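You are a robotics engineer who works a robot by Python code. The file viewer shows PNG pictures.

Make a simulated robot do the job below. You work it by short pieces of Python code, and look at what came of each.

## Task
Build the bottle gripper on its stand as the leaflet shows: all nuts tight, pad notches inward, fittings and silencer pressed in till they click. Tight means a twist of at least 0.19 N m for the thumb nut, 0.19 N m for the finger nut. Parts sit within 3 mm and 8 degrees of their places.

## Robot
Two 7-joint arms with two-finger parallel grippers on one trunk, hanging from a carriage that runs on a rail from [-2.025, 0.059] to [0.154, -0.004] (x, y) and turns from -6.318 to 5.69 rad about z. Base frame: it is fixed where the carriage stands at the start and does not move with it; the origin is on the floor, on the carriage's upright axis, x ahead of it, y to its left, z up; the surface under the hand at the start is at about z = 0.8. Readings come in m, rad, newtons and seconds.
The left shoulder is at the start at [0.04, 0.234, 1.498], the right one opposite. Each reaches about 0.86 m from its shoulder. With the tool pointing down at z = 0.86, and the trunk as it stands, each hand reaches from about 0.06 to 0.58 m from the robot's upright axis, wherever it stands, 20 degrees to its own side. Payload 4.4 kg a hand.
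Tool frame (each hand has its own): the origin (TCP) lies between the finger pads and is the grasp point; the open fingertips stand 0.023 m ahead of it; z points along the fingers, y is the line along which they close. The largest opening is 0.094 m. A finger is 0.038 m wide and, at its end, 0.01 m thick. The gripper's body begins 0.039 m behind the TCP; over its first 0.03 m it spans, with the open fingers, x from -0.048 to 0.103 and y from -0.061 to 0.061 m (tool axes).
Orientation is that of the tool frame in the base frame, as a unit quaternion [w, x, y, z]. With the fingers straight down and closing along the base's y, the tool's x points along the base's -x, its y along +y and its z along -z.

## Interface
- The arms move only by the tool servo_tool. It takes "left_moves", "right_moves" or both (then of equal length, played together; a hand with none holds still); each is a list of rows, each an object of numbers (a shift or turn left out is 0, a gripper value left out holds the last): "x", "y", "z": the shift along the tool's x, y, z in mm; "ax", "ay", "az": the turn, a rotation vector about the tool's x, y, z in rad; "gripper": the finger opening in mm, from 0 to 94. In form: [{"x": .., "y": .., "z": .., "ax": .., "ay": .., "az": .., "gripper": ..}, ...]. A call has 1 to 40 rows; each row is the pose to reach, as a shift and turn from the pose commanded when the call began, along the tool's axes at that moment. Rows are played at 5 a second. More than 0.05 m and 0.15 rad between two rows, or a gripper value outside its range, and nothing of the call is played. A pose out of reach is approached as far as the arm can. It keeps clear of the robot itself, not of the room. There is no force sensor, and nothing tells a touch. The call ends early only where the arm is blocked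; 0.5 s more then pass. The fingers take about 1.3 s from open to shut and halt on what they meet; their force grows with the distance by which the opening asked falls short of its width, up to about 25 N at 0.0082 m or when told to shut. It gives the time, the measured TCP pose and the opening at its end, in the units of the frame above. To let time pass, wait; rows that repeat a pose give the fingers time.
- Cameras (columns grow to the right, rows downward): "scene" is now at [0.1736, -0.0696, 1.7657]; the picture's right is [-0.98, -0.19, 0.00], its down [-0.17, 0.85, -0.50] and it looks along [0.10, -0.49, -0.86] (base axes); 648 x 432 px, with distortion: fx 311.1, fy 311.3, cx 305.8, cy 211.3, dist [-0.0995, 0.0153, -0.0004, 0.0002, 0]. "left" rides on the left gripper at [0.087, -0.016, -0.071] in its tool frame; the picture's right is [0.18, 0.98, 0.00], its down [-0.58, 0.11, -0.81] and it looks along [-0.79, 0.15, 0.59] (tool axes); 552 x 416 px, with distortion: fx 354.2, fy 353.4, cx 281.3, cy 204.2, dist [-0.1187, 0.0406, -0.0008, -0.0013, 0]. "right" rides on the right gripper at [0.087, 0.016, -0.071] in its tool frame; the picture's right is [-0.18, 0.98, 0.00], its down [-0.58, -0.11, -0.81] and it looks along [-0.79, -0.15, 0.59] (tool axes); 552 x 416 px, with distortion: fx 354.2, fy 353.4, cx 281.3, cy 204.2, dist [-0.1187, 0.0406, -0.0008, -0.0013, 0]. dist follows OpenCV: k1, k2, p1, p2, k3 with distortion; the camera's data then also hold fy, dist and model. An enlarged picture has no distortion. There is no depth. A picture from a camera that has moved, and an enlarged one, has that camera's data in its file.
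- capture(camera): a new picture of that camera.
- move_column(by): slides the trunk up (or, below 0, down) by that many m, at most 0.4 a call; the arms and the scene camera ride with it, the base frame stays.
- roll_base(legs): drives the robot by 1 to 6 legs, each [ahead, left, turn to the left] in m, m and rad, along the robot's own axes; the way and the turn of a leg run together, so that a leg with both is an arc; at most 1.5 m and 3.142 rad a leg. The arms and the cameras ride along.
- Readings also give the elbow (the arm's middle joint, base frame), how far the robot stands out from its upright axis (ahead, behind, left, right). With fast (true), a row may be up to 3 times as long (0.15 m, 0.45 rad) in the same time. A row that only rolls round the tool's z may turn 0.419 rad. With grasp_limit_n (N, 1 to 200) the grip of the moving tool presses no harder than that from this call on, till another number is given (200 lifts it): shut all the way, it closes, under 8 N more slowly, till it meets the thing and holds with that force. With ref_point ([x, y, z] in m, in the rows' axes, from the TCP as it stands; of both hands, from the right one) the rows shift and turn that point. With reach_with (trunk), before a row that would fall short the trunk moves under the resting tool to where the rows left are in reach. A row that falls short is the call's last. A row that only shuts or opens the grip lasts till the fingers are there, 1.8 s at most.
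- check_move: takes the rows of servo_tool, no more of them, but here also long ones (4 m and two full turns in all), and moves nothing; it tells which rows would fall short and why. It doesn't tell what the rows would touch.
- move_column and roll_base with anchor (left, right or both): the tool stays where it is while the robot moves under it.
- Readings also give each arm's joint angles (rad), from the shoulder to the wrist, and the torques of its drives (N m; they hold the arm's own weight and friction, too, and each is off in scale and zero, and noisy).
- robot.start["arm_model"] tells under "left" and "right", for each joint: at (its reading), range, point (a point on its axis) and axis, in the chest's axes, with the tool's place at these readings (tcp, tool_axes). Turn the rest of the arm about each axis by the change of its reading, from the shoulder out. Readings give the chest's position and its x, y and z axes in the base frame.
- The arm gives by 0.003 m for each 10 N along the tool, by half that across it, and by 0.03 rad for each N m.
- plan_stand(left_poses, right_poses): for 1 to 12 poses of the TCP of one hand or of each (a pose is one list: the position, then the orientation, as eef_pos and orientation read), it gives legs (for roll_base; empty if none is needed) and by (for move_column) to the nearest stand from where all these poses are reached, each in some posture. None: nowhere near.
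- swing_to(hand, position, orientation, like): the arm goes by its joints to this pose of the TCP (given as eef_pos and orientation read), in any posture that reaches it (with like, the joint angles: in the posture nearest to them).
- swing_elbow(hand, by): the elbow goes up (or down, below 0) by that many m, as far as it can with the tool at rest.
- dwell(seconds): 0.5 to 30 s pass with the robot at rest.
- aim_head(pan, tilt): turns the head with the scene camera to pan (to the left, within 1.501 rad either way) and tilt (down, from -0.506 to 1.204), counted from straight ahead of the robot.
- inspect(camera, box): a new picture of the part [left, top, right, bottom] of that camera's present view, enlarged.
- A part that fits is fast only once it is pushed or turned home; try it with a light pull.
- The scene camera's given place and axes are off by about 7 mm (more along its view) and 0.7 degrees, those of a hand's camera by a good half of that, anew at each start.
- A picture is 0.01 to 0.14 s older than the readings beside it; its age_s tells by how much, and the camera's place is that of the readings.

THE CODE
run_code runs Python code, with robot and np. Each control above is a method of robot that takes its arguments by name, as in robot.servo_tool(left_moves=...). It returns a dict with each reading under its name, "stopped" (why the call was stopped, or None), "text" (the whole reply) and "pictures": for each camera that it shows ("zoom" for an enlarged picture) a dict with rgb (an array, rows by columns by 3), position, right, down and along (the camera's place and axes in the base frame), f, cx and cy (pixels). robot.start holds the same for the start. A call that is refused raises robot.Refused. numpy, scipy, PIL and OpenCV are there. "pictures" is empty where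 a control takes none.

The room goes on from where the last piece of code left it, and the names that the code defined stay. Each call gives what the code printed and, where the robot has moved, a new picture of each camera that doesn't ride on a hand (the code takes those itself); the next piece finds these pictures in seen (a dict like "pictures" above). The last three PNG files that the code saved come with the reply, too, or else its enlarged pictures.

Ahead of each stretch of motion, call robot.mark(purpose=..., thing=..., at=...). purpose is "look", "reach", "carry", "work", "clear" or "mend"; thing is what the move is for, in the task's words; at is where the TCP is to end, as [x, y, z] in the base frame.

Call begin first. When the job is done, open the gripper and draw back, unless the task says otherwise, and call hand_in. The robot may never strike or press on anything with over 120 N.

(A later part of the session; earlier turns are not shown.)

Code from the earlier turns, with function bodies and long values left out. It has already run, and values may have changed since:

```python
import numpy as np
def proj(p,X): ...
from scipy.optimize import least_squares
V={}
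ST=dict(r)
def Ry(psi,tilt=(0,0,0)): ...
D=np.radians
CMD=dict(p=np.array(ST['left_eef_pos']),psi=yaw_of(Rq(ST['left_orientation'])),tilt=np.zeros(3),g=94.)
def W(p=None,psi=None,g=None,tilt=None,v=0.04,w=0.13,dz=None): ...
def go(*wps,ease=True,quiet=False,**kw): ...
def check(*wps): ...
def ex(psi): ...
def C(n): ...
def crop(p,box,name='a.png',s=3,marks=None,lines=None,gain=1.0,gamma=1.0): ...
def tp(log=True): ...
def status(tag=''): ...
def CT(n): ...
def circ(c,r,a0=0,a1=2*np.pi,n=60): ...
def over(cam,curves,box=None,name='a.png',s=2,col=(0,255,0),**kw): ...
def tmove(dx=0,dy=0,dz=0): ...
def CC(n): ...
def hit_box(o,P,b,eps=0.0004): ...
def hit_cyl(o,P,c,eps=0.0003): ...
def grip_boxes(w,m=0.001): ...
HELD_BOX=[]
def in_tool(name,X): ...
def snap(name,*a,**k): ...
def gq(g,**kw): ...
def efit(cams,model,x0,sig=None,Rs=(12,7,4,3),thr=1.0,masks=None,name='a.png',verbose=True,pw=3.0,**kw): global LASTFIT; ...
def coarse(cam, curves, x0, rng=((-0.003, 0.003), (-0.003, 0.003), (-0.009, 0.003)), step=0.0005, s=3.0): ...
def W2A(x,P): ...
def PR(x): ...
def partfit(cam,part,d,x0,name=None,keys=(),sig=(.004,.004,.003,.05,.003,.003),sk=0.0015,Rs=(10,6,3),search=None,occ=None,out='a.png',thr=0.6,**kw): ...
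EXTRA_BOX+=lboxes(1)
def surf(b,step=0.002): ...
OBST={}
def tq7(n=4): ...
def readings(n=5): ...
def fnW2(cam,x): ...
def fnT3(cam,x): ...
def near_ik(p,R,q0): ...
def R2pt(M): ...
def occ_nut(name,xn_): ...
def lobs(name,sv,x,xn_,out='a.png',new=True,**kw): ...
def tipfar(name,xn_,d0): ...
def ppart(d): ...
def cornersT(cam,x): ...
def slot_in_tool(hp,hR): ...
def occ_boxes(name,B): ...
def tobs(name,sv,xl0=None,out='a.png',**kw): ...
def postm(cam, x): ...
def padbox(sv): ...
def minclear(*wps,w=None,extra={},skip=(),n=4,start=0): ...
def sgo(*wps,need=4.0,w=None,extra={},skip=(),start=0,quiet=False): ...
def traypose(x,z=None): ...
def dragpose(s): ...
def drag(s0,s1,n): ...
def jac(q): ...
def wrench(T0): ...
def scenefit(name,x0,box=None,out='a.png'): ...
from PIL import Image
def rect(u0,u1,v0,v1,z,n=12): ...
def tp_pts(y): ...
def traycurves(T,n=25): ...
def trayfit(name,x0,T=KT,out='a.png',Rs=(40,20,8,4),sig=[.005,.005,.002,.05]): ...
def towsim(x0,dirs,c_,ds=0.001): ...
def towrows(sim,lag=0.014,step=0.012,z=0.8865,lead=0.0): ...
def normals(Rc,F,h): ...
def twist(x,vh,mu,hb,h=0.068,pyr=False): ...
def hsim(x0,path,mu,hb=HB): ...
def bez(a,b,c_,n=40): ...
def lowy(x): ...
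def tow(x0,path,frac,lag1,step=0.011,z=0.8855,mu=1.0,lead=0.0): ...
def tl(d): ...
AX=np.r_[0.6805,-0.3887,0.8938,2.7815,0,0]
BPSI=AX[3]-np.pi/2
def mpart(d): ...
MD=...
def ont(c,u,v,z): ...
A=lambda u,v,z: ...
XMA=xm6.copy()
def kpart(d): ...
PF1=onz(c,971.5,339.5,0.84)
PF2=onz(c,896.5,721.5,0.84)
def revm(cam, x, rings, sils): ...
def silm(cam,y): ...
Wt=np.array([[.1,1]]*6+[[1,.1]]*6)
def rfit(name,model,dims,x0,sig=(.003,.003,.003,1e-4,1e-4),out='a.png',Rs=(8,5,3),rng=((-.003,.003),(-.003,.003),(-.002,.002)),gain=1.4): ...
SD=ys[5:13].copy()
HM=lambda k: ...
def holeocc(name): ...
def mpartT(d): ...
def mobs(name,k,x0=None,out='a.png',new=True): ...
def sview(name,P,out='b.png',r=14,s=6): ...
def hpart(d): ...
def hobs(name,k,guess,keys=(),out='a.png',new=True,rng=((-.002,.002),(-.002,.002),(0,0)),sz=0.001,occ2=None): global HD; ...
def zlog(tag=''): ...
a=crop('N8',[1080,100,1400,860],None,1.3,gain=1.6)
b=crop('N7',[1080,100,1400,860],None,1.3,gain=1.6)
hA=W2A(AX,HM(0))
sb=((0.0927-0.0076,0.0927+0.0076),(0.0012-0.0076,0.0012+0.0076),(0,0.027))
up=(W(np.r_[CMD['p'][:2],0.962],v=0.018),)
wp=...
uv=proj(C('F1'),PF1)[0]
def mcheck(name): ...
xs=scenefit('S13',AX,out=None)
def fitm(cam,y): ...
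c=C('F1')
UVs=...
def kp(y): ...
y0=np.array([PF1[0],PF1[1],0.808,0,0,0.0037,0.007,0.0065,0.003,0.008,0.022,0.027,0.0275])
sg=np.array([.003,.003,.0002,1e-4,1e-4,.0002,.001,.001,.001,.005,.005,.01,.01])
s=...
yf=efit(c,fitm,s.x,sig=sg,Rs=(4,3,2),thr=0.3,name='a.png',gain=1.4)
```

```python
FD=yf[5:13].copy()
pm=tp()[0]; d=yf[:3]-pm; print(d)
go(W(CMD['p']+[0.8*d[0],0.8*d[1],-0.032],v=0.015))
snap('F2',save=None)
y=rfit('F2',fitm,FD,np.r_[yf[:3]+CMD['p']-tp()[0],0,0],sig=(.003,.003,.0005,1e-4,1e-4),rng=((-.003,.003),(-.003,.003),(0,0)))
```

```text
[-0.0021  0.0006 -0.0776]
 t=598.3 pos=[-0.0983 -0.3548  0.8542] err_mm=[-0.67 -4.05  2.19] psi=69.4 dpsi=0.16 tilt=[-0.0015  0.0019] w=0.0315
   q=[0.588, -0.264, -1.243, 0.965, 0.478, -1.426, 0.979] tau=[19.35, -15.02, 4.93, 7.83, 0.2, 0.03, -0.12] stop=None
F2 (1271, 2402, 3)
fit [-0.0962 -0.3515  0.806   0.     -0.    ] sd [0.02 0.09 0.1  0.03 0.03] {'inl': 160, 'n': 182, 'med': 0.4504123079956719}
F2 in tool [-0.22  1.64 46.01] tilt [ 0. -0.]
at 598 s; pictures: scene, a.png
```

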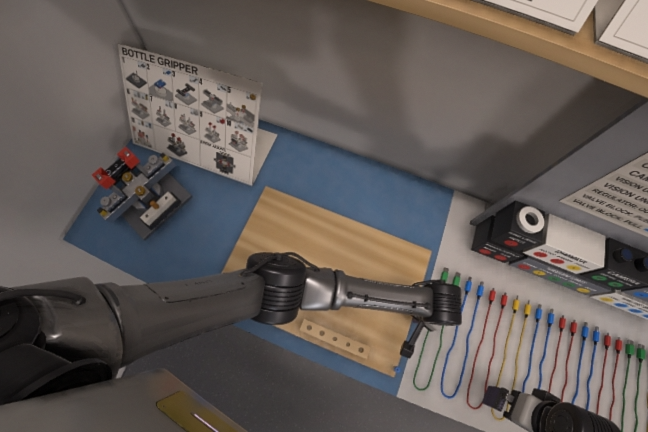

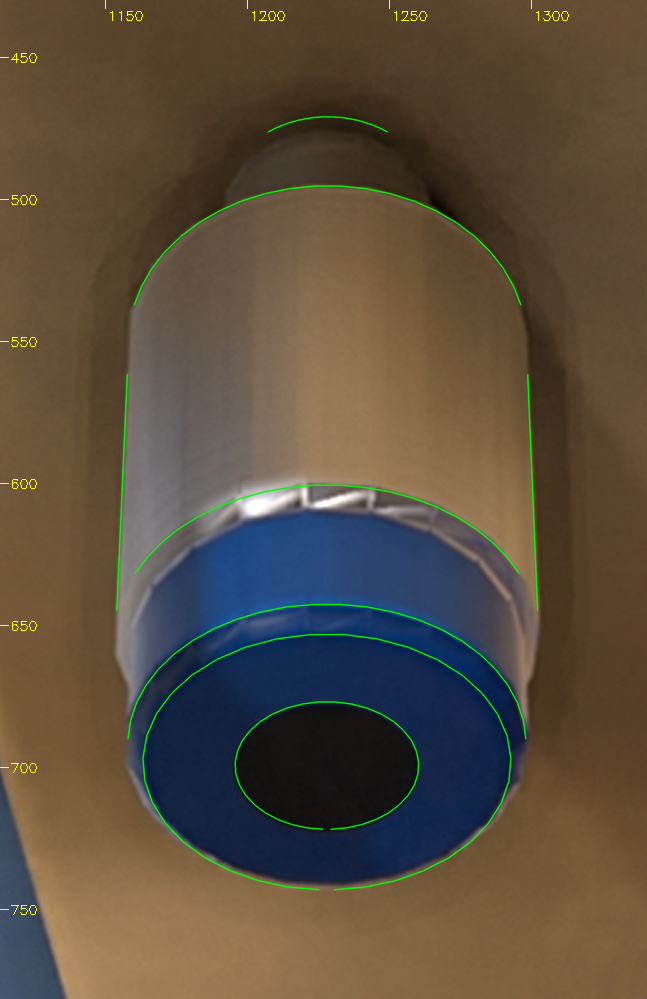

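```python
go(W(tmove(-0.0002,0.0013,0.012),v=0.008))
snap('F2b',save=None); zb=tp()[0][2]-0.808
y=rfit('F2b',fitm,FD,np.r_[CMD['p']+[0,0,-zb],0,0],sig=(.003,.003,.0005,1e-4,1e-4),rng=((-.002,.002),(-.002,.002),(0,0)),out='b.png')
gq(0); status()
snap('F3',save=None)
def fitm2(cam,y):
    ot=cam['position']; out=[]
    p=V[cam['nm']]; Rt=Ry(float(p['cmd']['psi']),p['cmd']['tilt'])
    return fitm(cam,y)
def heldfit(name,model,dims,s0,out='a.png',sig=(.002,.002,.0005,.02,.02)):
    c=CC(name); p=V[name]; Rt=Ry(float(p['cmd']['psi']),p['cmd']['tilt']); y=np.r_[p['cmd']['p']+Rt.apply(s0),0,0]
    cs=model(c,np.r_[y,dims]); keep=[]
    for i,k in enumerate(cs):
        Pt=Rt.inv().apply(k-p['cmd']['p']); vis=np.ones(len(k),bool)
        for b in grip_boxes(p['w']): vis&=~hit_box(CT(name)['position'],Pt,b,-0.0003)
        idx=np.flatnonzero(vis)
        keep+=[(i,g) for g in np.split(idx,np.flatnonzero(np.diff(idx)>1)+1) if len(g)>=3]
    def m(c,y): cs=model(c,np.r_[y,dims]); return [cs[i][g] for i,g in keep]
    y=efit(c,m,y,sig=sig,Rs=(8,5,3),thr=0.3,name=out,gain=1.4); s=in_tool(name,y[:3]); print(name,'stem in tool',(s*1000).round(2),'tilt',np.degrees(y[3:5]).round(2)); return s
STEM=heldfit('F3',fitm,FD,in_tool('F2b',y[:3])*[1,0,1])
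```

```text
t=599.2 pos=[-0.0977 -0.3553  0.8411] err_mm=[-1.22 -3.94  1.07] psi=69.4 dpsi=0.20 tilt=[0.001  0.0014] w=0.0315
   q=[0.597, -0.267, -1.272, 0.918, 0.503, -1.381, 0.977] tau=[18.84, -13.46, 4.43, 7.87, 0.01, 0.0, -0.09] stop=None
F2b (1271, 2402, 3)
fit [-0.097  -0.3506  0.8062 -0.     -0.    ] sd [0.02 0.09 0.09 0.03 0.03] {'inl': 148, 'n': 182, 'med': 0.36395668082674654}
F2b in tool [ 0.56 -0.76 33.83] tilt [-0. -0.]
 t=600.5 pos=[-0.0977 -0.3553  0.8411] err_mm=[-1.22 -3.94  1.07] psi=69.4 dpsi=0.20 tilt=[0.001  0.0014] w=0.0124
   q=[0.597, -0.267, -1.272, 0.92, 0.503, -1.381, 0.977] tau=[19.47, -14.72, 4.44, 7.65, 0.03, 0.02, -0.07] stop=None
F3 (1271, 2402, 3)
fit [-0.0967 -0.3512  0.8062 -0.004   0.0011] sd [0.09 0.12 0.13 2.26 3.24] {'inl': 75, 'n': 84, 'med': 0.19091505956561095}
F3 stem in tool [ 0.16 -0.27 33.83] tilt [-0.23  0.06]
at 601 s; pictures: scene, b.png, a.png
```

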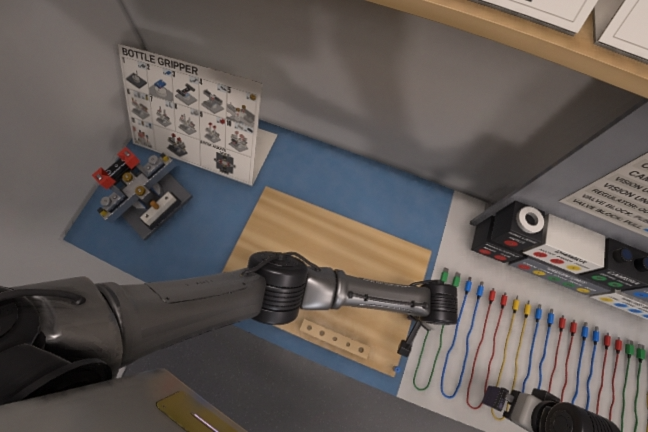

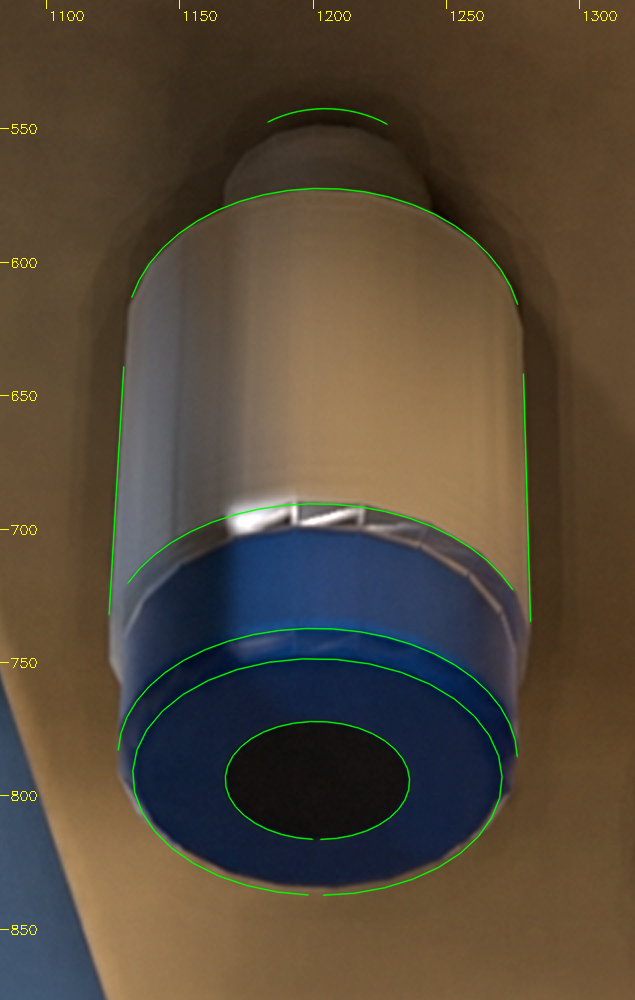

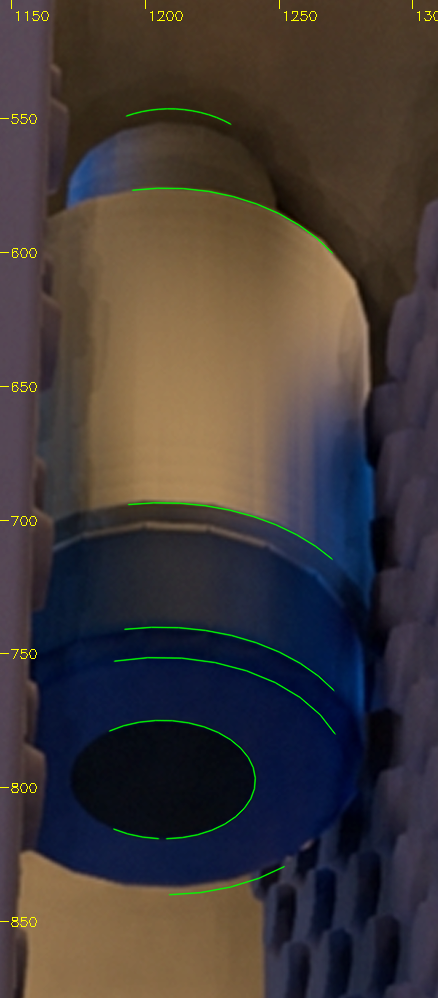

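```python
HELD_BOX[:]=[((-0.007,0.0075),(-0.0075,0.0075),(0.005,0.026)),((-0.004,0.004),(-0.0042,0.004),(0.026,0.034))]
HC=lambda k:np.array([0.5925,-0.356,0.894])+k*0.033*ex(D(69.7))
OBST['silencer']=surf(((0.0927-0.0076,0.0927+0.0076),(W2A(AX,HC(0))[1]-0.0076,W2A(AX,HC(0))[1]+0.0076),(0,0.027)))
tgt=HC(-1)-Ry(BPSI).apply(STEM)
robot.mark(purpose='carry',thing='fitting',at=(tgt-[0,0,0.008]).tolist())
wp=(W(dz=0.03,v=0.02),W([-0.02,-0.37,0.905],v=0.04),W([0.50,-0.385,0.965],v=0.047),W(tgt+[-0.012,0,0.032],v=0.035),W(tgt+[0,0,0.022],v=0.015),W(tgt+[0,0,0.012],v=0.01))
check(*wp)
sgo(*wp,need=4.5,w=0.013,extra={'held':HELD_BOX[0],'stem':HELD_BOX[1]})
def silocc(cam,P,x0):
    o=PR(x0).inv().apply(cam['position']-x0[:3]); return hit_cyl(o,PR(x0).inv().apply(P-x0[:3]),((0,0),0.0085,(-0.002,0.028)))
h=hobs('F4',-1,[STEM[0],STEM[1],STEM[2]+0.012],rng=((-.004,.004),(-.004,.004),(0,0)),occ2=silocc)
crop('F4',[950,0,1550,900],'b.png',1.15,gain=1.3);
```

```text
21 every row is in reach
least clearance ((np.float64(6.6), 'tip+1', 'silencer'), 19, [0.581, -0.387, 0.943])
 t=605.0 pos=[ 0.5812 -0.3862  0.9406] err_mm=[-0.05  0.96  0.75] psi=69.4 dpsi=0.18 tilt=[0.0011 0.0034] w=0.0124
   q=[0.161, 1.463, -0.946, 1.908, 1.133, -0.888, 0.393] tau=[8.68, 24.83, 7.94, 2.48, -0.01, 0.07, -0.05] stop=None
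F4 (1271, 2402, 3)
fit [ 0.5928 -0.3569  0.8939  1.2117  0.     -0.    ] sd [0.11 0.24 0.3  3.31 0.66 0.67] {'inl': 44, 'n': 53, 'med': 0.12358438005644502}
F4 hole in tool [-0.58  0.17 45.92]
at 605 s; pictures: scene, a.png, b.png
```

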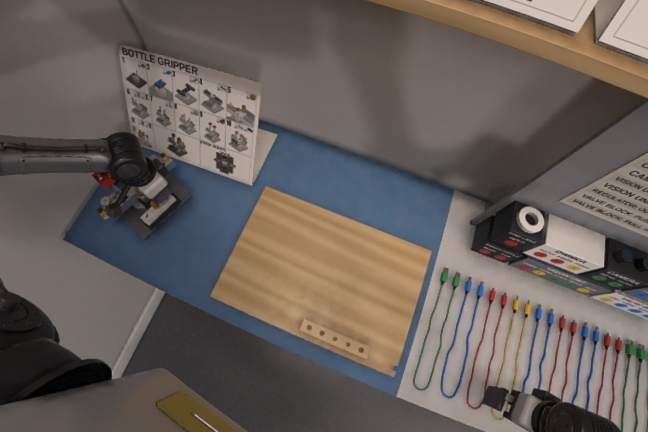

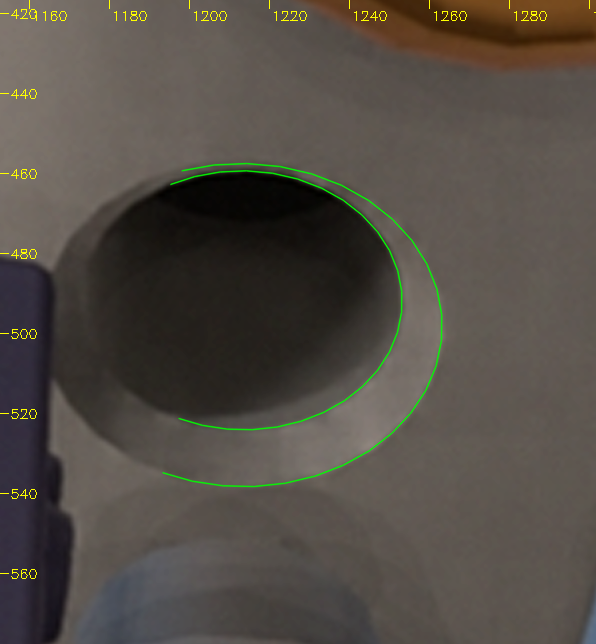

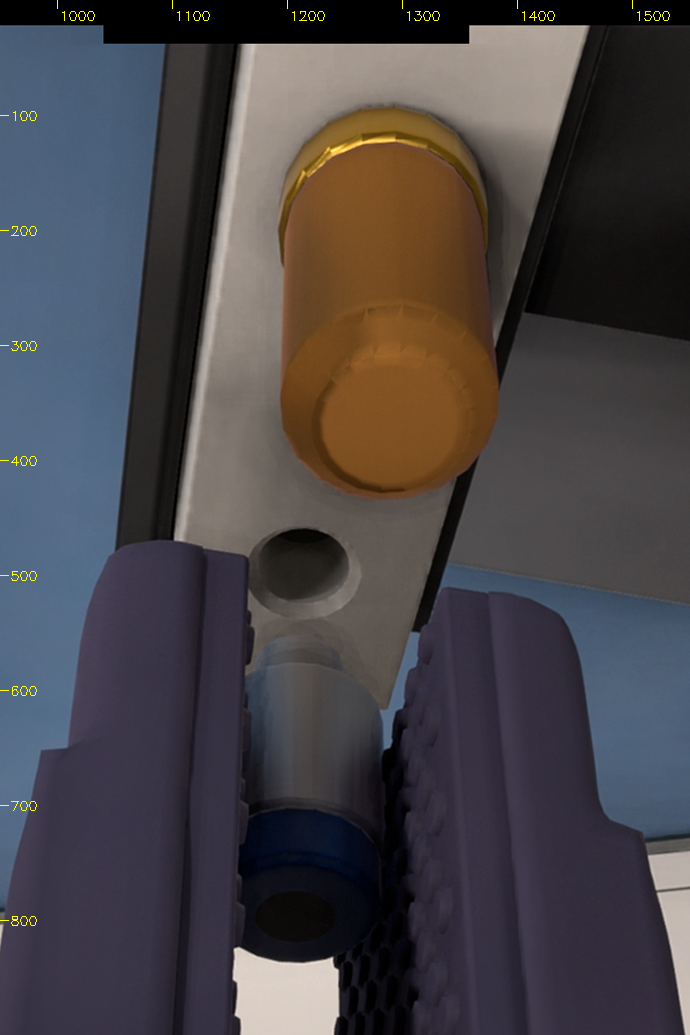

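```python
def silt(cam,y):
    rs,rc,rb,rt,z0,z1,z2,z3=y[5:13]
    return revm(cam,y,[(rc,z0,1.2),(rc,z1,1.0),(rb,z2,3.1),(rt,z3,3.1)],[(rb,z1+0.006,z2-0.001)])
ref=lambda name,g:in_tool(name,rfit(name,silt,SD,np.r_[V[name]['cmd']['p']+Ry(float(V[name]['cmd']['psi'])).apply(g),0,0],sig=(.003,.003,.0005,1e-4,1e-4),rng=((-.002,.002),(-.002,.002),(0,0)),out='b.png')[:3])
s4=ref('F4',h+[0.033,0,0.008]); off=h-s4; print('offset',off)
p0=tp()[0]
go(W(tmove(-0.0007,0.0003,0.010),v=0.005))
snap('F5',save=None)
s5=ref('F5',s4-Ry(CMD['psi']).inv().apply(tp()[0]-p0)); print('hole by silencer',(s5+off)*1000)
over(CT('F5'),[circ(s5+off,0.0051),circ(STEM,0.0037)],box=[1100,440,1330,680],s=4,name='a.png',gain=1.5);
```

```text
fit [ 0.5926 -0.3566  0.886  -0.     -0.    ] sd [0.02 0.06 0.11 0.03 0.03] {'inl': 88, 'n': 141, 'med': 1.094122413768678}
F4 in tool [32.64 -0.11 53.88] tilt [-0. -0.]
offset [-0.0332  0.0003 -0.008 ]
 t=606.1 pos=[ 0.5825 -0.3882  0.93  ] err_mm=[ 1.18 -0.24  0.13] psi=69.4 dpsi=0.15 tilt=[0.0001 0.0031] w=0.0124
   q=[0.157, 1.44, -0.949, 1.88, 1.124, -0.885, 0.382] tau=[8.65, 24.48, 8.11, 2.78, -0.02, 0.05, -0.04] stop=None
F5 (1271, 2402, 3)
fit [ 0.5919 -0.3555  0.887   0.     -0.    ] sd [0.01 0.06 0.09 0.03 0.03] {'inl': 101, 'n': 141, 'med': 0.8939691731775529}
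F5 in tool [34.15 -1.53 42.83] tilt [ 0. -0.]
hole by silencer [ 0.9217 -1.24   34.8746]
at 606 s; pictures: scene, b.png, a.png
```

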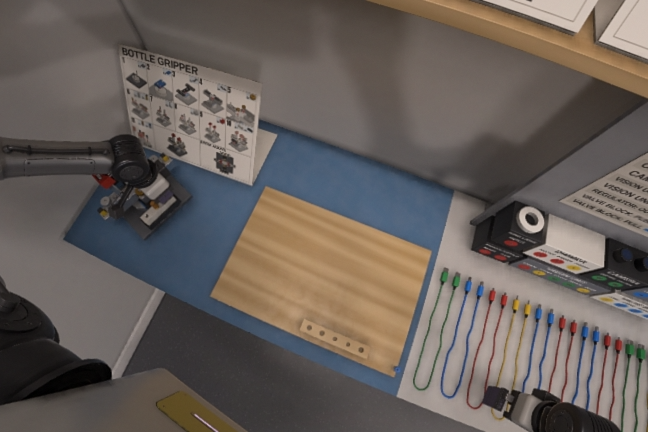

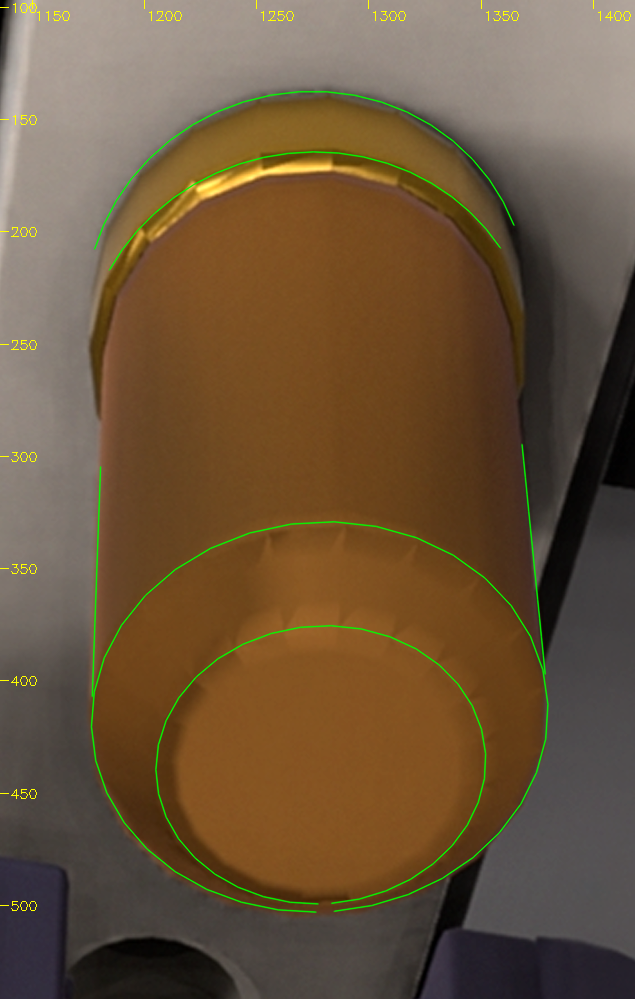

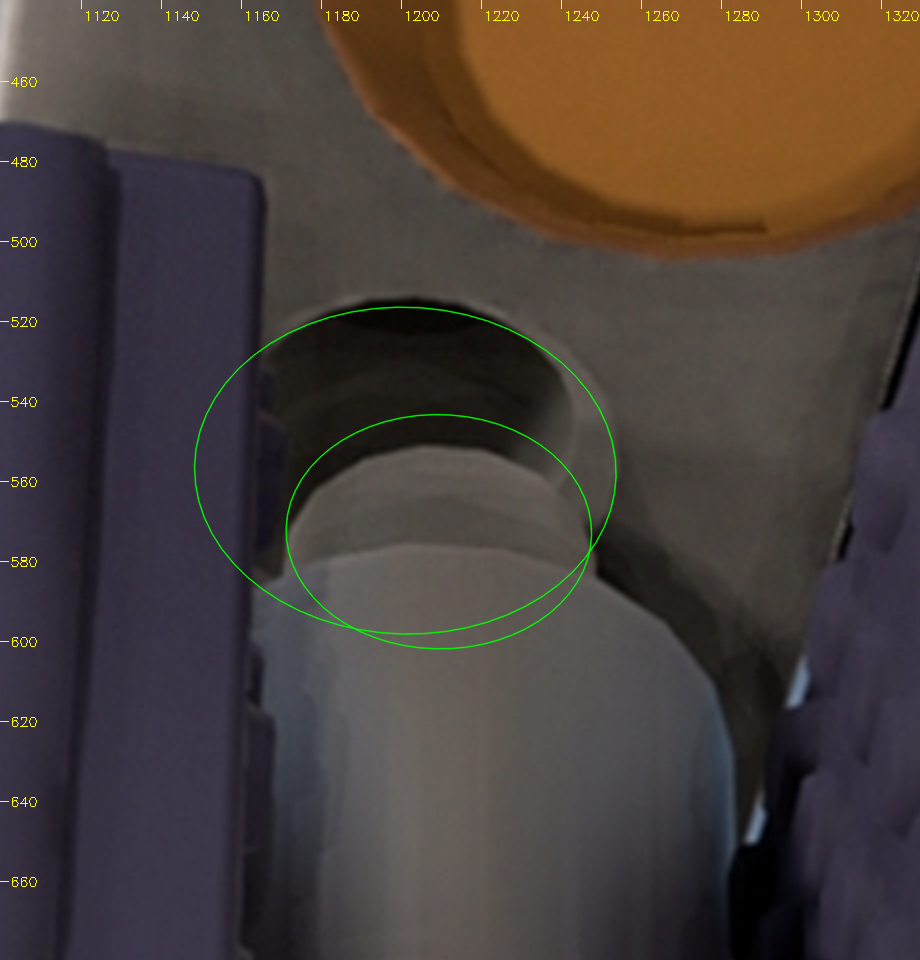

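```python
robot.mark(purpose='work',thing='fitting',at=(CMD['p']-[0,0,0.0095]).tolist())
p0=tp()[0]
go(W(tmove(0.0006,-0.0007,0.0007),v=0.001),W(tmove(0.0006,-0.0007,0.006),v=0.0025))
TQ0=np.array(ST['left_joint torques'])
snap('F6',save=None)
s6=ref('F6',s5-Ry(CMD['psi']).inv().apply(tp()[0]-p0)); print('hole by silencer',(s6+off)*1000)
over(CT('F6'),[circ(s6+off,0.0051)],box=[1100,440,1330,680],s=4,name='a.png',gain=1.5);
```

```text
t=607.4 pos=[ 0.5816 -0.3861  0.923 ] err_mm=[ 0.75  1.03 -0.84] psi=69.4 dpsi=0.19 tilt=[ 0.0014 -0.0004] w=0.0124
   q=[0.154, 1.426, -0.953, 1.871, 1.108, -0.883, 0.389] tau=[9.44, 23.77, 8.17, 2.78, -0.01, 0.08, -0.02] stop=None
F6 (1271, 2402, 3)
fit [ 0.5924 -0.3559  0.8878  0.     -0.    ] sd [0.01 0.06 0.08 0.03 0.03] {'inl': 107, 'n': 141, 'med': 0.7378913194473339}
F6 in tool [33.34 -0.17 36.07] tilt [ 0. -0.]
hole by silencer [ 0.111   0.1133 28.1116]
at 607 s; pictures: scene, b.png, a.png
```

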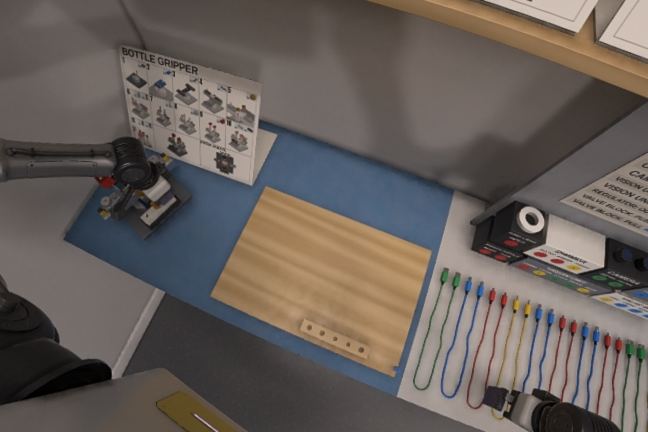

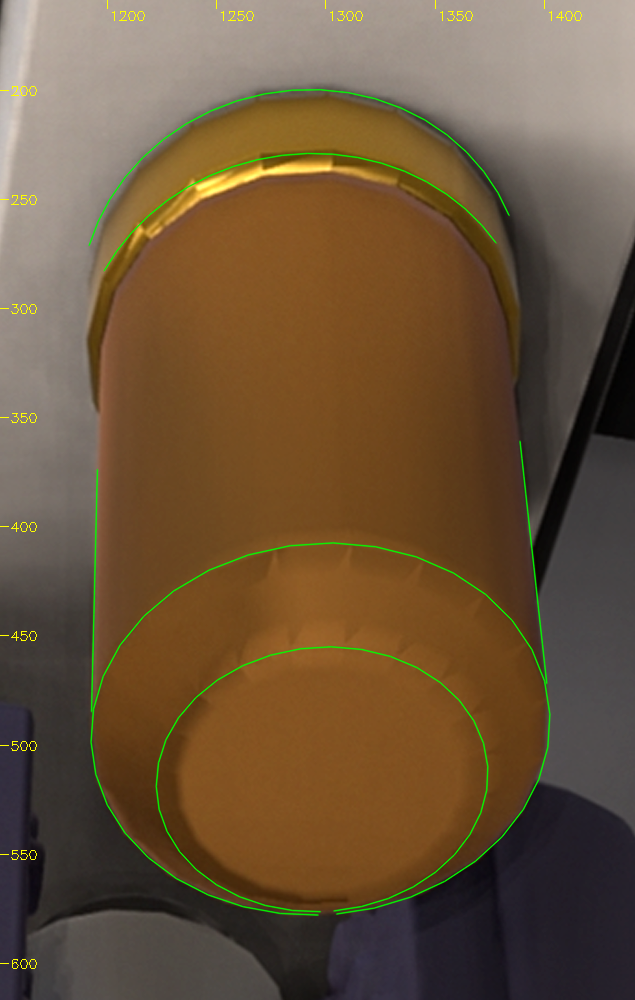

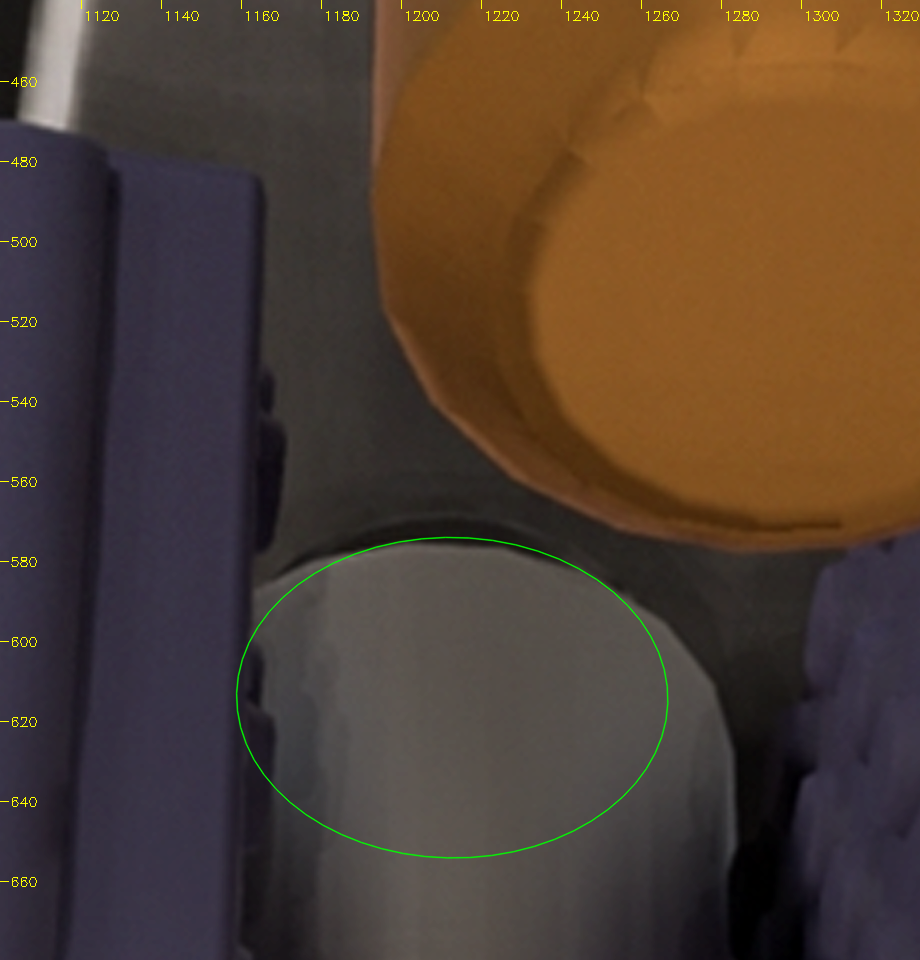

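```python
go(W(tmove(0,0,0.006),v=0.003),quiet=True); zlog()
go(W(tmove(0,0,0.0048),v=0.003),quiet=True); lag=zlog(); zc=CMD['p'][2]+lag
snap('F7',save=None); s7=ref('F7',s6-[0,0,0.003]); print('hole by silencer',(s7+off)*1000)
if lag>0.0055 and (s7+off)[2]<0.0262:
    go(W(np.r_[CMD['p'][:2],zc+0.003],v=0.004),quiet=True); zlog('pull')
    snap('F8',save=None); s8=ref('F8',s7); print('hole by silencer',(s8+off)*1000)
    Image.fromarray(np.hstack([crop(n,[1080,180,1430,860],None,1.5,gain=1.6) for n in ('F7','F8')])).save('a.png')
```

```text
cmd 917.8 z 922.38 lag 4.55 F [  4.1  -4.7 -12.3] w 0.0124
 cmd 913.0 z 919.54 lag 6.51 F [  2.4  -7.3 -24.8] w 0.0125
F7 (1271, 2402, 3)
fit [ 0.5922 -0.3564  0.8805 -0.      0.    ] sd [0.01 0.05 0.07 0.03 0.03] {'inl': 117, 'n': 141, 'med': 0.6187639289699046}
F7 in tool [32.78 -0.19 32.49] tilt [-0.  0.]
hole by silencer [-0.4459  0.0942 24.5294]
pull cmd 922.5 z 922.48 lag -0.07 F [ 1.7 -0.4  3. ] w 0.0124
F8 (1271, 2402, 3)
fit [ 0.5923 -0.3563  0.8902 -0.      0.    ] sd [0.01 0.05 0.07 0.03 0.03] {'inl': 114, 'n': 141, 'med': 0.4603425630246407}
F8 in tool [32.94 -0.18 32.3 ] tilt [-0.  0.]
hole by silencer [-0.2853  0.1017 24.3379]
at 610 s; pictures: scene, b.png, a.png
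```

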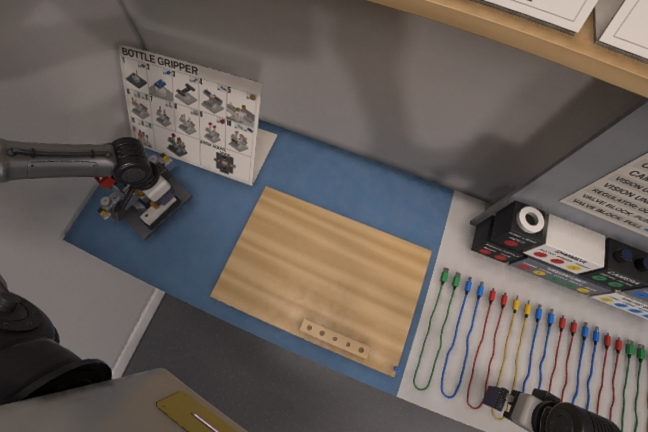

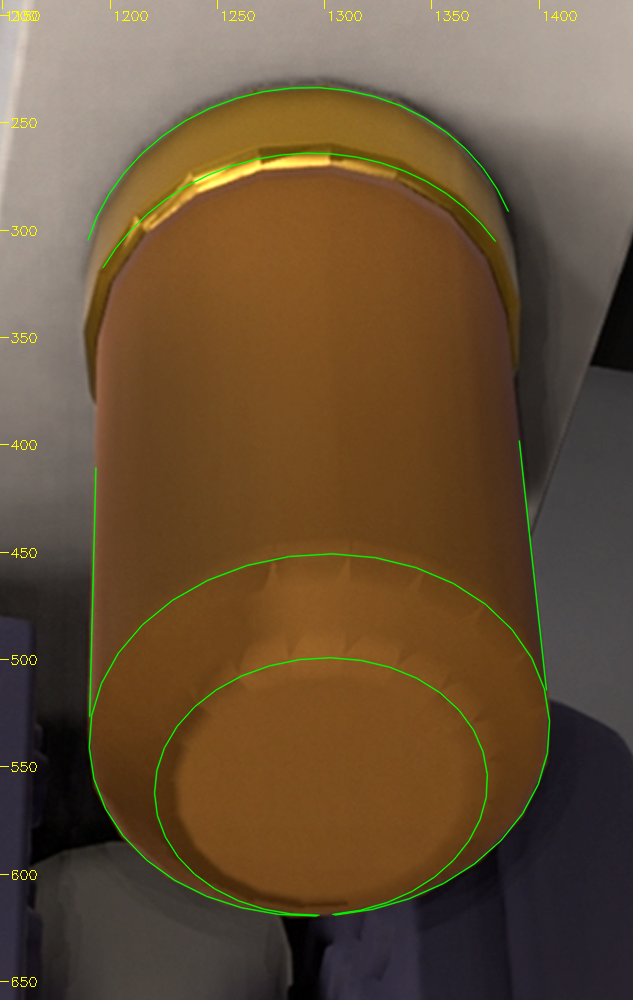

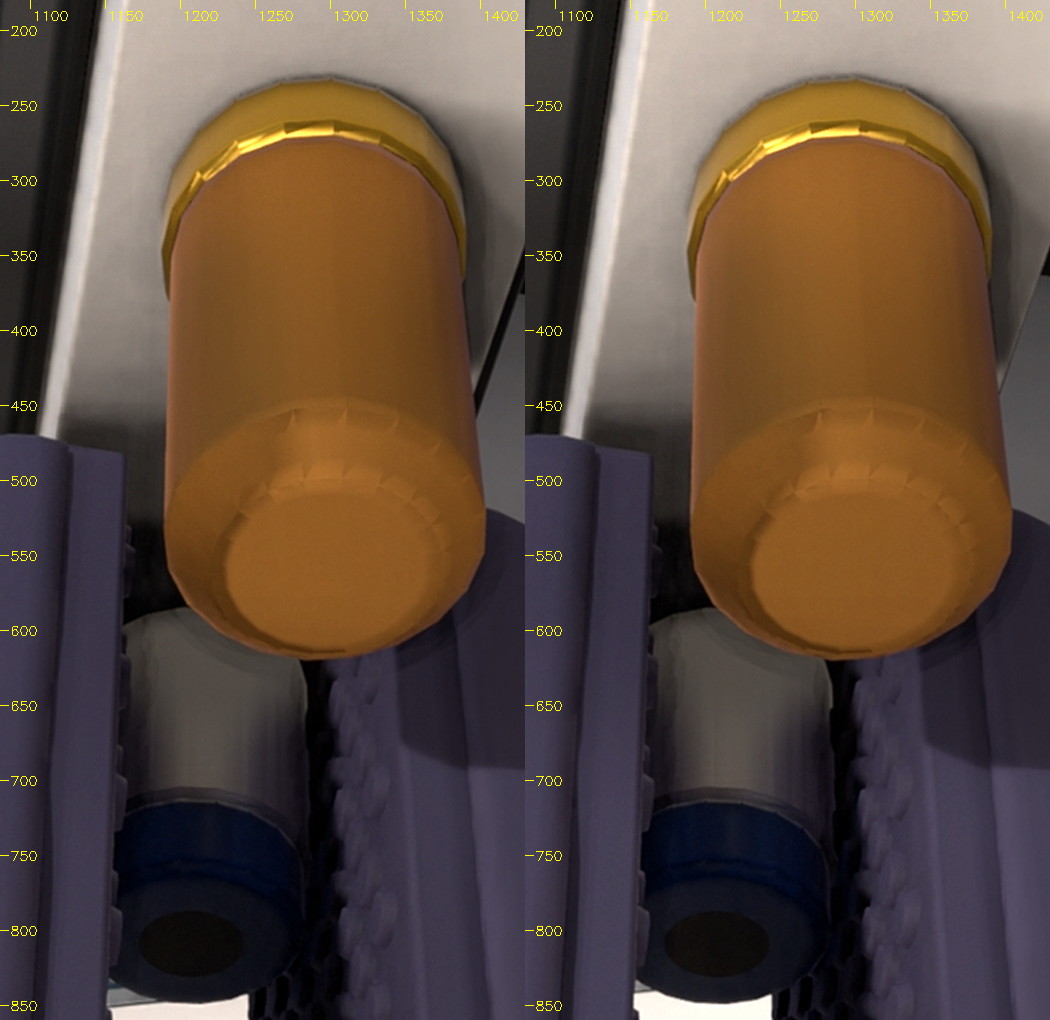

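```python
go(W(np.r_[CMD['p'][:2],0.9175],v=0.003),quiet=True); zlog('down')
vf=W2A(AX,HC(-1))[1]
fb=((0.0927-0.0072,0.0927+0.0072),(vf-0.0072,vf+0.0072),(0,0.021)); OBST['fit1']=surf(fb); EXTRA_BOX.append(fb); HELD_BOX[:]=[]
robot.mark(purpose='clear',thing='fitting',at=np.r_[CMD['p'][:2],0.96].tolist())
gq(32)
up=(W(np.r_[CMD['p'][:2],0.962],v=0.018),)
PF2c=PF2+(yf[:3]-PF1)*[1,1,0]
wp=(W([0.51,-0.38,0.968],v=0.04),W([0.20,-0.33,0.93],v=0.047),W([PF2c[0]+0.025,PF2c[1]-0.004,0.905],v=0.045),W([PF2c[0],PF2c[1]+0.003,0.882],v=0.022))
check(*up,*wp)
r=robot.capture(camera='right')['pictures']['right']; print('right cam',r['position'],ST['right_eef_pos'],ST['right_orientation'],ST['right_elbow'])
print(minclear(*up),minclear(*up,*wp,start=3))
```

```text
down cmd 917.5 z 920.71 lag 3.21 F [  3.   -5.5 -10.9] w 0.0124
21 every row is in reach
right cam [-0.2805 -0.132   1.0372] [-0.3144, -0.2148, 0.9655] [0.0, 0.773, 0.635, 0.0] [-0.2733, 0.104, 1.0702]
((np.float64(5.9), 'tip+1', 'manifold'), 0, [0.581, -0.387, 0.921]) ((np.float64(20.9), 'tip+1', 'silencer'), 3, [0.571, -0.386, 0.963])
at 611 s; pictures: scene
```

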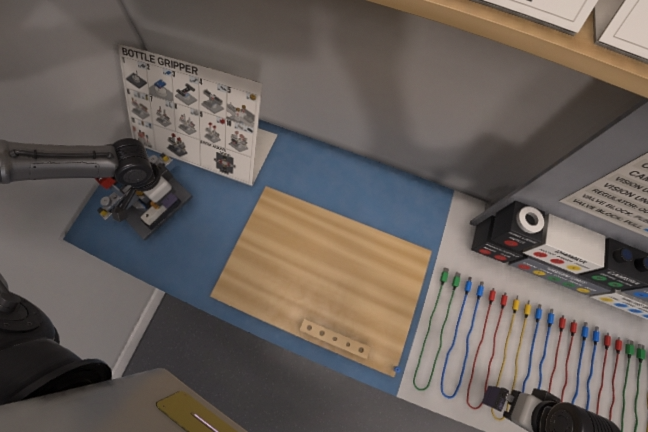

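```python
sgo(*up,need=4,quiet=True)
robot.mark(purpose='reach',thing='fitting',at=[PF2c[0],PF2c[1],0.842])
sgo(*wp,need=12)
snap('G1',save=None)
c=C('G1'); m=lambda c,y:fitm(c,np.r_[y,FD]); y=np.r_[PF2c[:2],0.808,0,0]
y[:3]+=coarse(c,m(c,y),y,rng=((-.005,.005),(-.005,.005),(0,0)))
yg=efit(c,m,y,sig=(.003,.003,.0005,.01,.01),Rs=(8,5,3),thr=0.3,name='a.png',gain=1.4); print(yg[:3]-tp()[0])
sview('S14',HM(0),r=24,s=3.5)
```

```text
least clearance ((np.float64(5.9), 'tip+1', 'manifold'), 0, [0.581, -0.387, 0.921])
least clearance ((np.float64(20.4), 'tip+1', 'silencer'), 0, [0.576, -0.387, 0.962])
 t=617.5 pos=[-0.1065 -0.2096  0.883 ] err_mm=[-2.67 -1.69  1.04] psi=69.4 dpsi=0.09 tilt=[0.0004 0.0031] w=0.0314
   q=[0.557, -0.237, -1.566, 1.312, 0.555, -1.553, 1.393] tau=[14.04, -14.85, 5.73, 8.05, 0.01, 0.05, -0.05] stop=None
G1 (1271, 2402, 3)
fit [-0.1057 -0.2108  0.8081  0.0022  0.0015] sd [0.04 0.09 0.13 1.45 1.53] {'inl': 164, 'n': 182, 'med': 0.32952742194776197}
[ 0.0008 -0.0012 -0.075 ]
S14 (433, 644, 3)
at 618 s; pictures: scene, a.png, b.png
```

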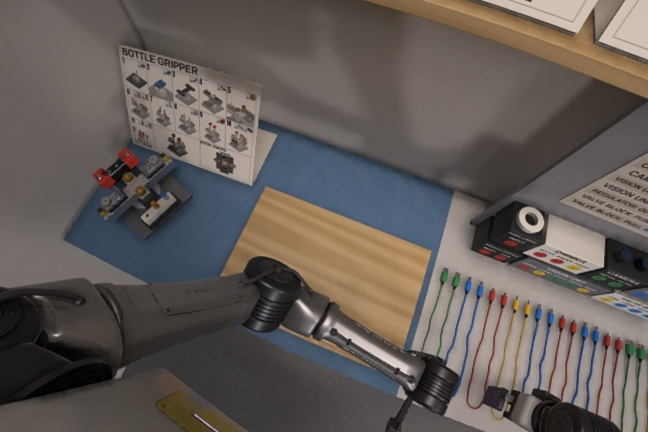

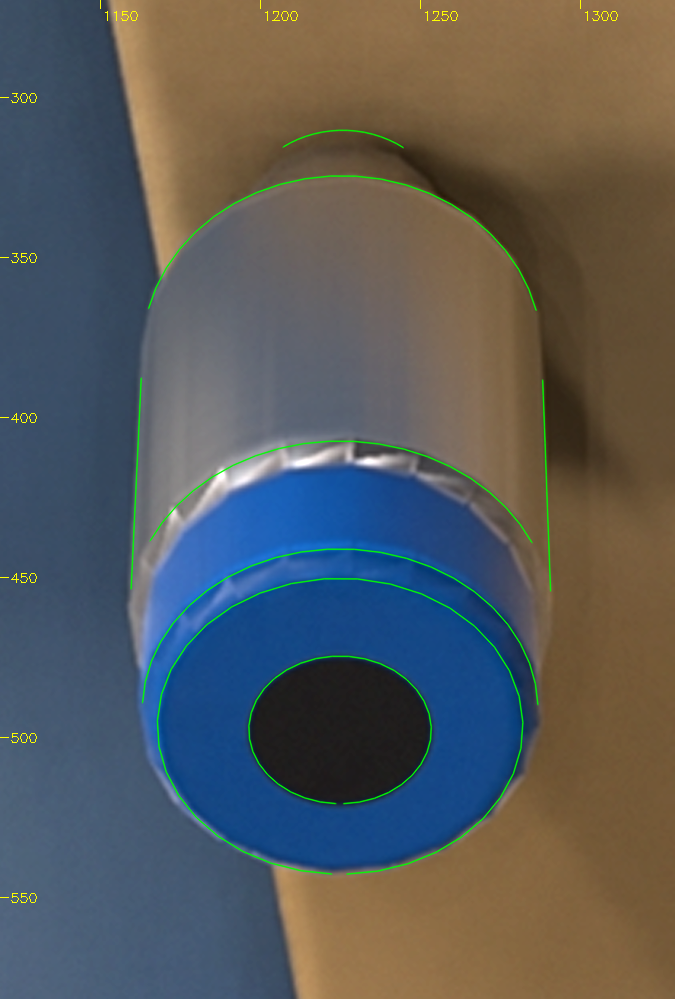

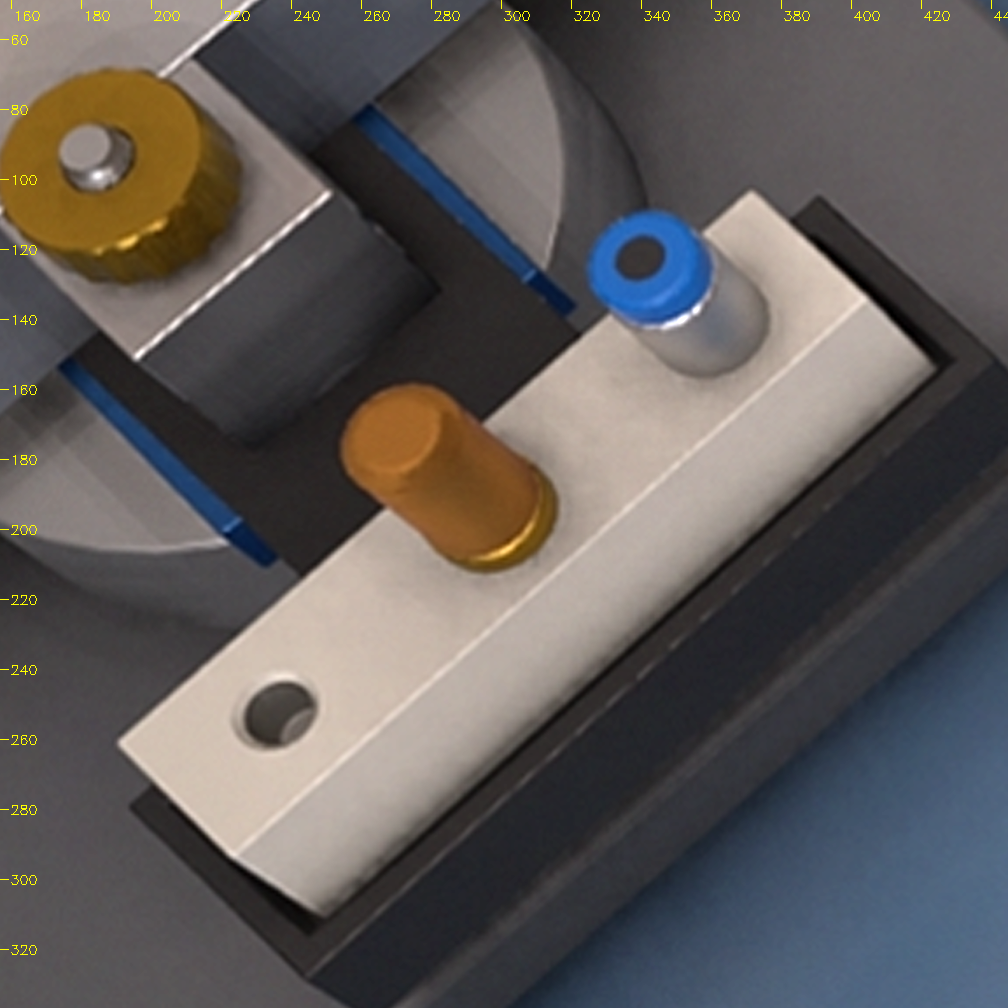

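```python
d=yg[:3]-tp()[0]
go(W(CMD['p']+[0.5*d[0],0.5*d[1],-0.040],v=0.014))
snap('G2',save=None); zb=tp()[0][2]-0.808
y=rfit('G2',fitm,FD,np.r_[CMD['p']+[0,0,-zb],0,0],sig=(.003,.003,.0005,1e-4,1e-4),rng=((-.003,.003),(-.003,.003),(0,0)))
sg2=in_tool('G2',y[:3])
```

```text
t=618.9 pos=[-0.1059 -0.2113  0.8448] err_mm=[-2.45 -2.88  2.82] psi=69.4 dpsi=0.21 tilt=[-0.0004  0.0039] w=0.0314
   q=[0.595, -0.258, -1.677, 1.183, 0.627, -1.403, 1.419] tau=[15.0, -14.57, 6.38, 7.52, 0.13, -0.07, -0.13] stop=None
G2 (1271, 2402, 3)
fit [-0.1019 -0.2082  0.8057  0.     -0.    ] sd [0.02 0.09 0.1  0.03 0.03] {'inl': 165, 'n': 182, 'med': 0.5911833154807733}
G2 in tool [ 0.82  1.29 36.31] tilt [ 0. -0.]
at 619 s; pictures: scene, a.png
```

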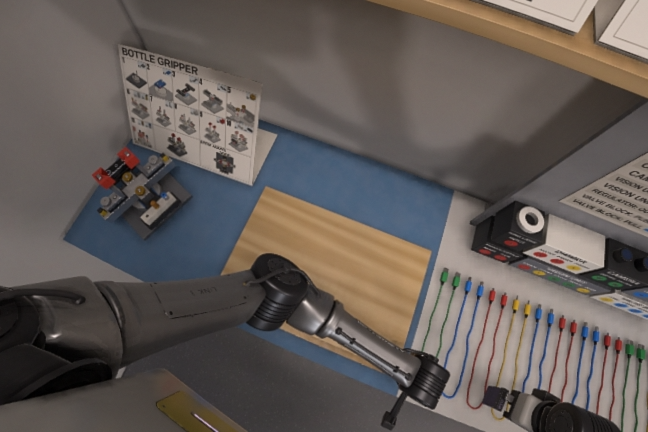

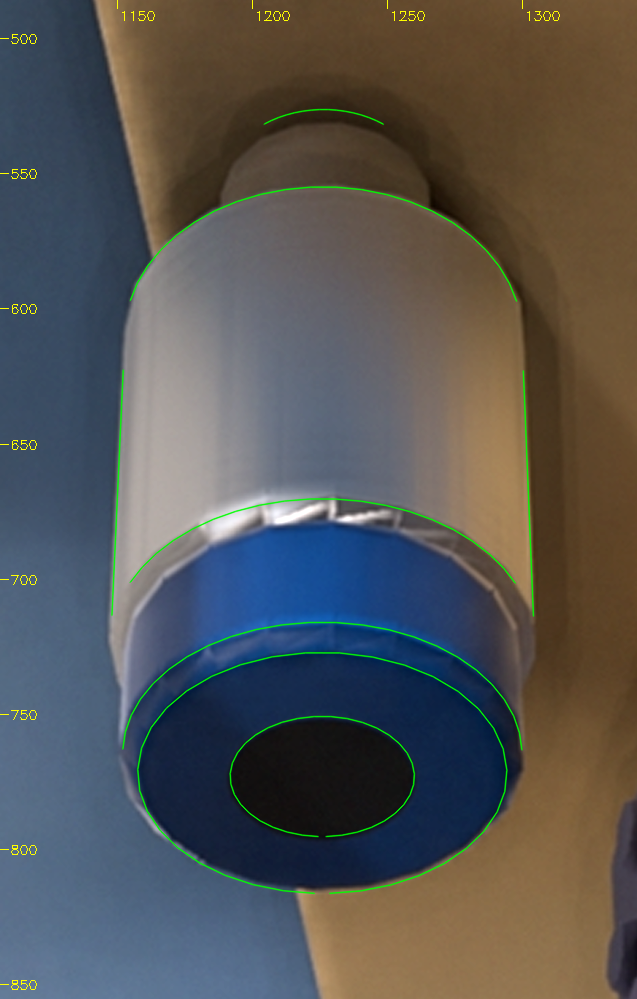

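```python
go(W(tmove(0.0004,0.0012,0.002),v=0.002))
snap('G2b',save=None); zb=tp()[0][2]-0.808
y=rfit('G2b',fitm,FD,np.r_[CMD['p']+[0,0,-zb],0,0],sig=(.003,.003,.0005,1e-4,1e-4),rng=((-.002,.002),(-.002,.002),(0,0)),out='b.png')
s_=in_tool('G2b',y[:3])
if abs(s_[1])<0.0013:
    gq(0); status()
    snap('G3',save=None)
    STEM=heldfit('G3',fitm,FD,s_*[1,0,1])
```

```text
t=619.6 pos=[-0.1024 -0.2106  0.8422] err_mm=[-0.25 -2.04  2.18] psi=69.4 dpsi=0.28 tilt=[-0.0003  0.0017] w=0.0314
   q=[0.593, -0.253, -1.677, 1.185, 0.625, -1.401, 1.417] tau=[14.14, -14.84, 5.88, 7.47, 0.03, 0.09, -0.08] stop=None
G2b (1271, 2402, 3)
fit [-0.1033 -0.2073  0.806  -0.     -0.    ] sd [0.02 0.09 0.09 0.03 0.03] {'inl': 153, 'n': 182, 'med': 0.416473445018483}
G2b in tool [ 0.76 -1.45 33.97] tilt [-0. -0.]
at 620 s; pictures: scene, b.png
```

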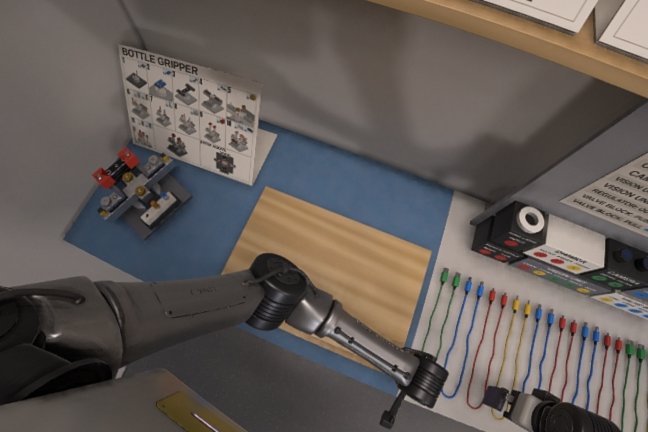

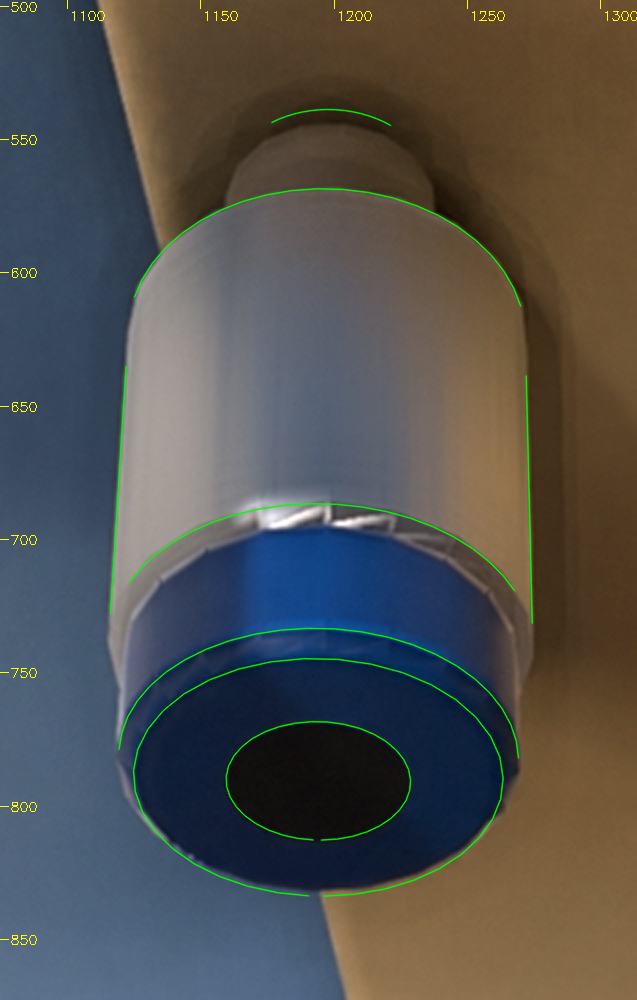

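```python
gq(0); status()
snap('G3',save=None)
STEM=heldfit('G3',fitm,FD,s_*[1,0,1])
```

```text
t=620.6 pos=[-0.1024 -0.2104  0.8421] err_mm=[-0.26 -1.83  2.07] psi=69.4 dpsi=0.28 tilt=[-0.0002  0.0018] w=0.0125
   q=[0.593, -0.253, -1.677, 1.185, 0.625, -1.401, 1.417] tau=[14.7, -14.87, 6.23, 7.2, 0.09, 0.02, -0.06] stop=None
G3 (1271, 2402, 3)
fit [-0.1021 -0.2081  0.8062 -0.0027 -0.0032] sd [0.1  0.13 0.13 2.59 3.52] {'inl': 74, 'n': 84, 'med': 0.3273292547577036}
G3 stem in tool [ 0.42 -0.1  33.85] tilt [-0.15 -0.18]
at 621 s; pictures: scene, a.png
```

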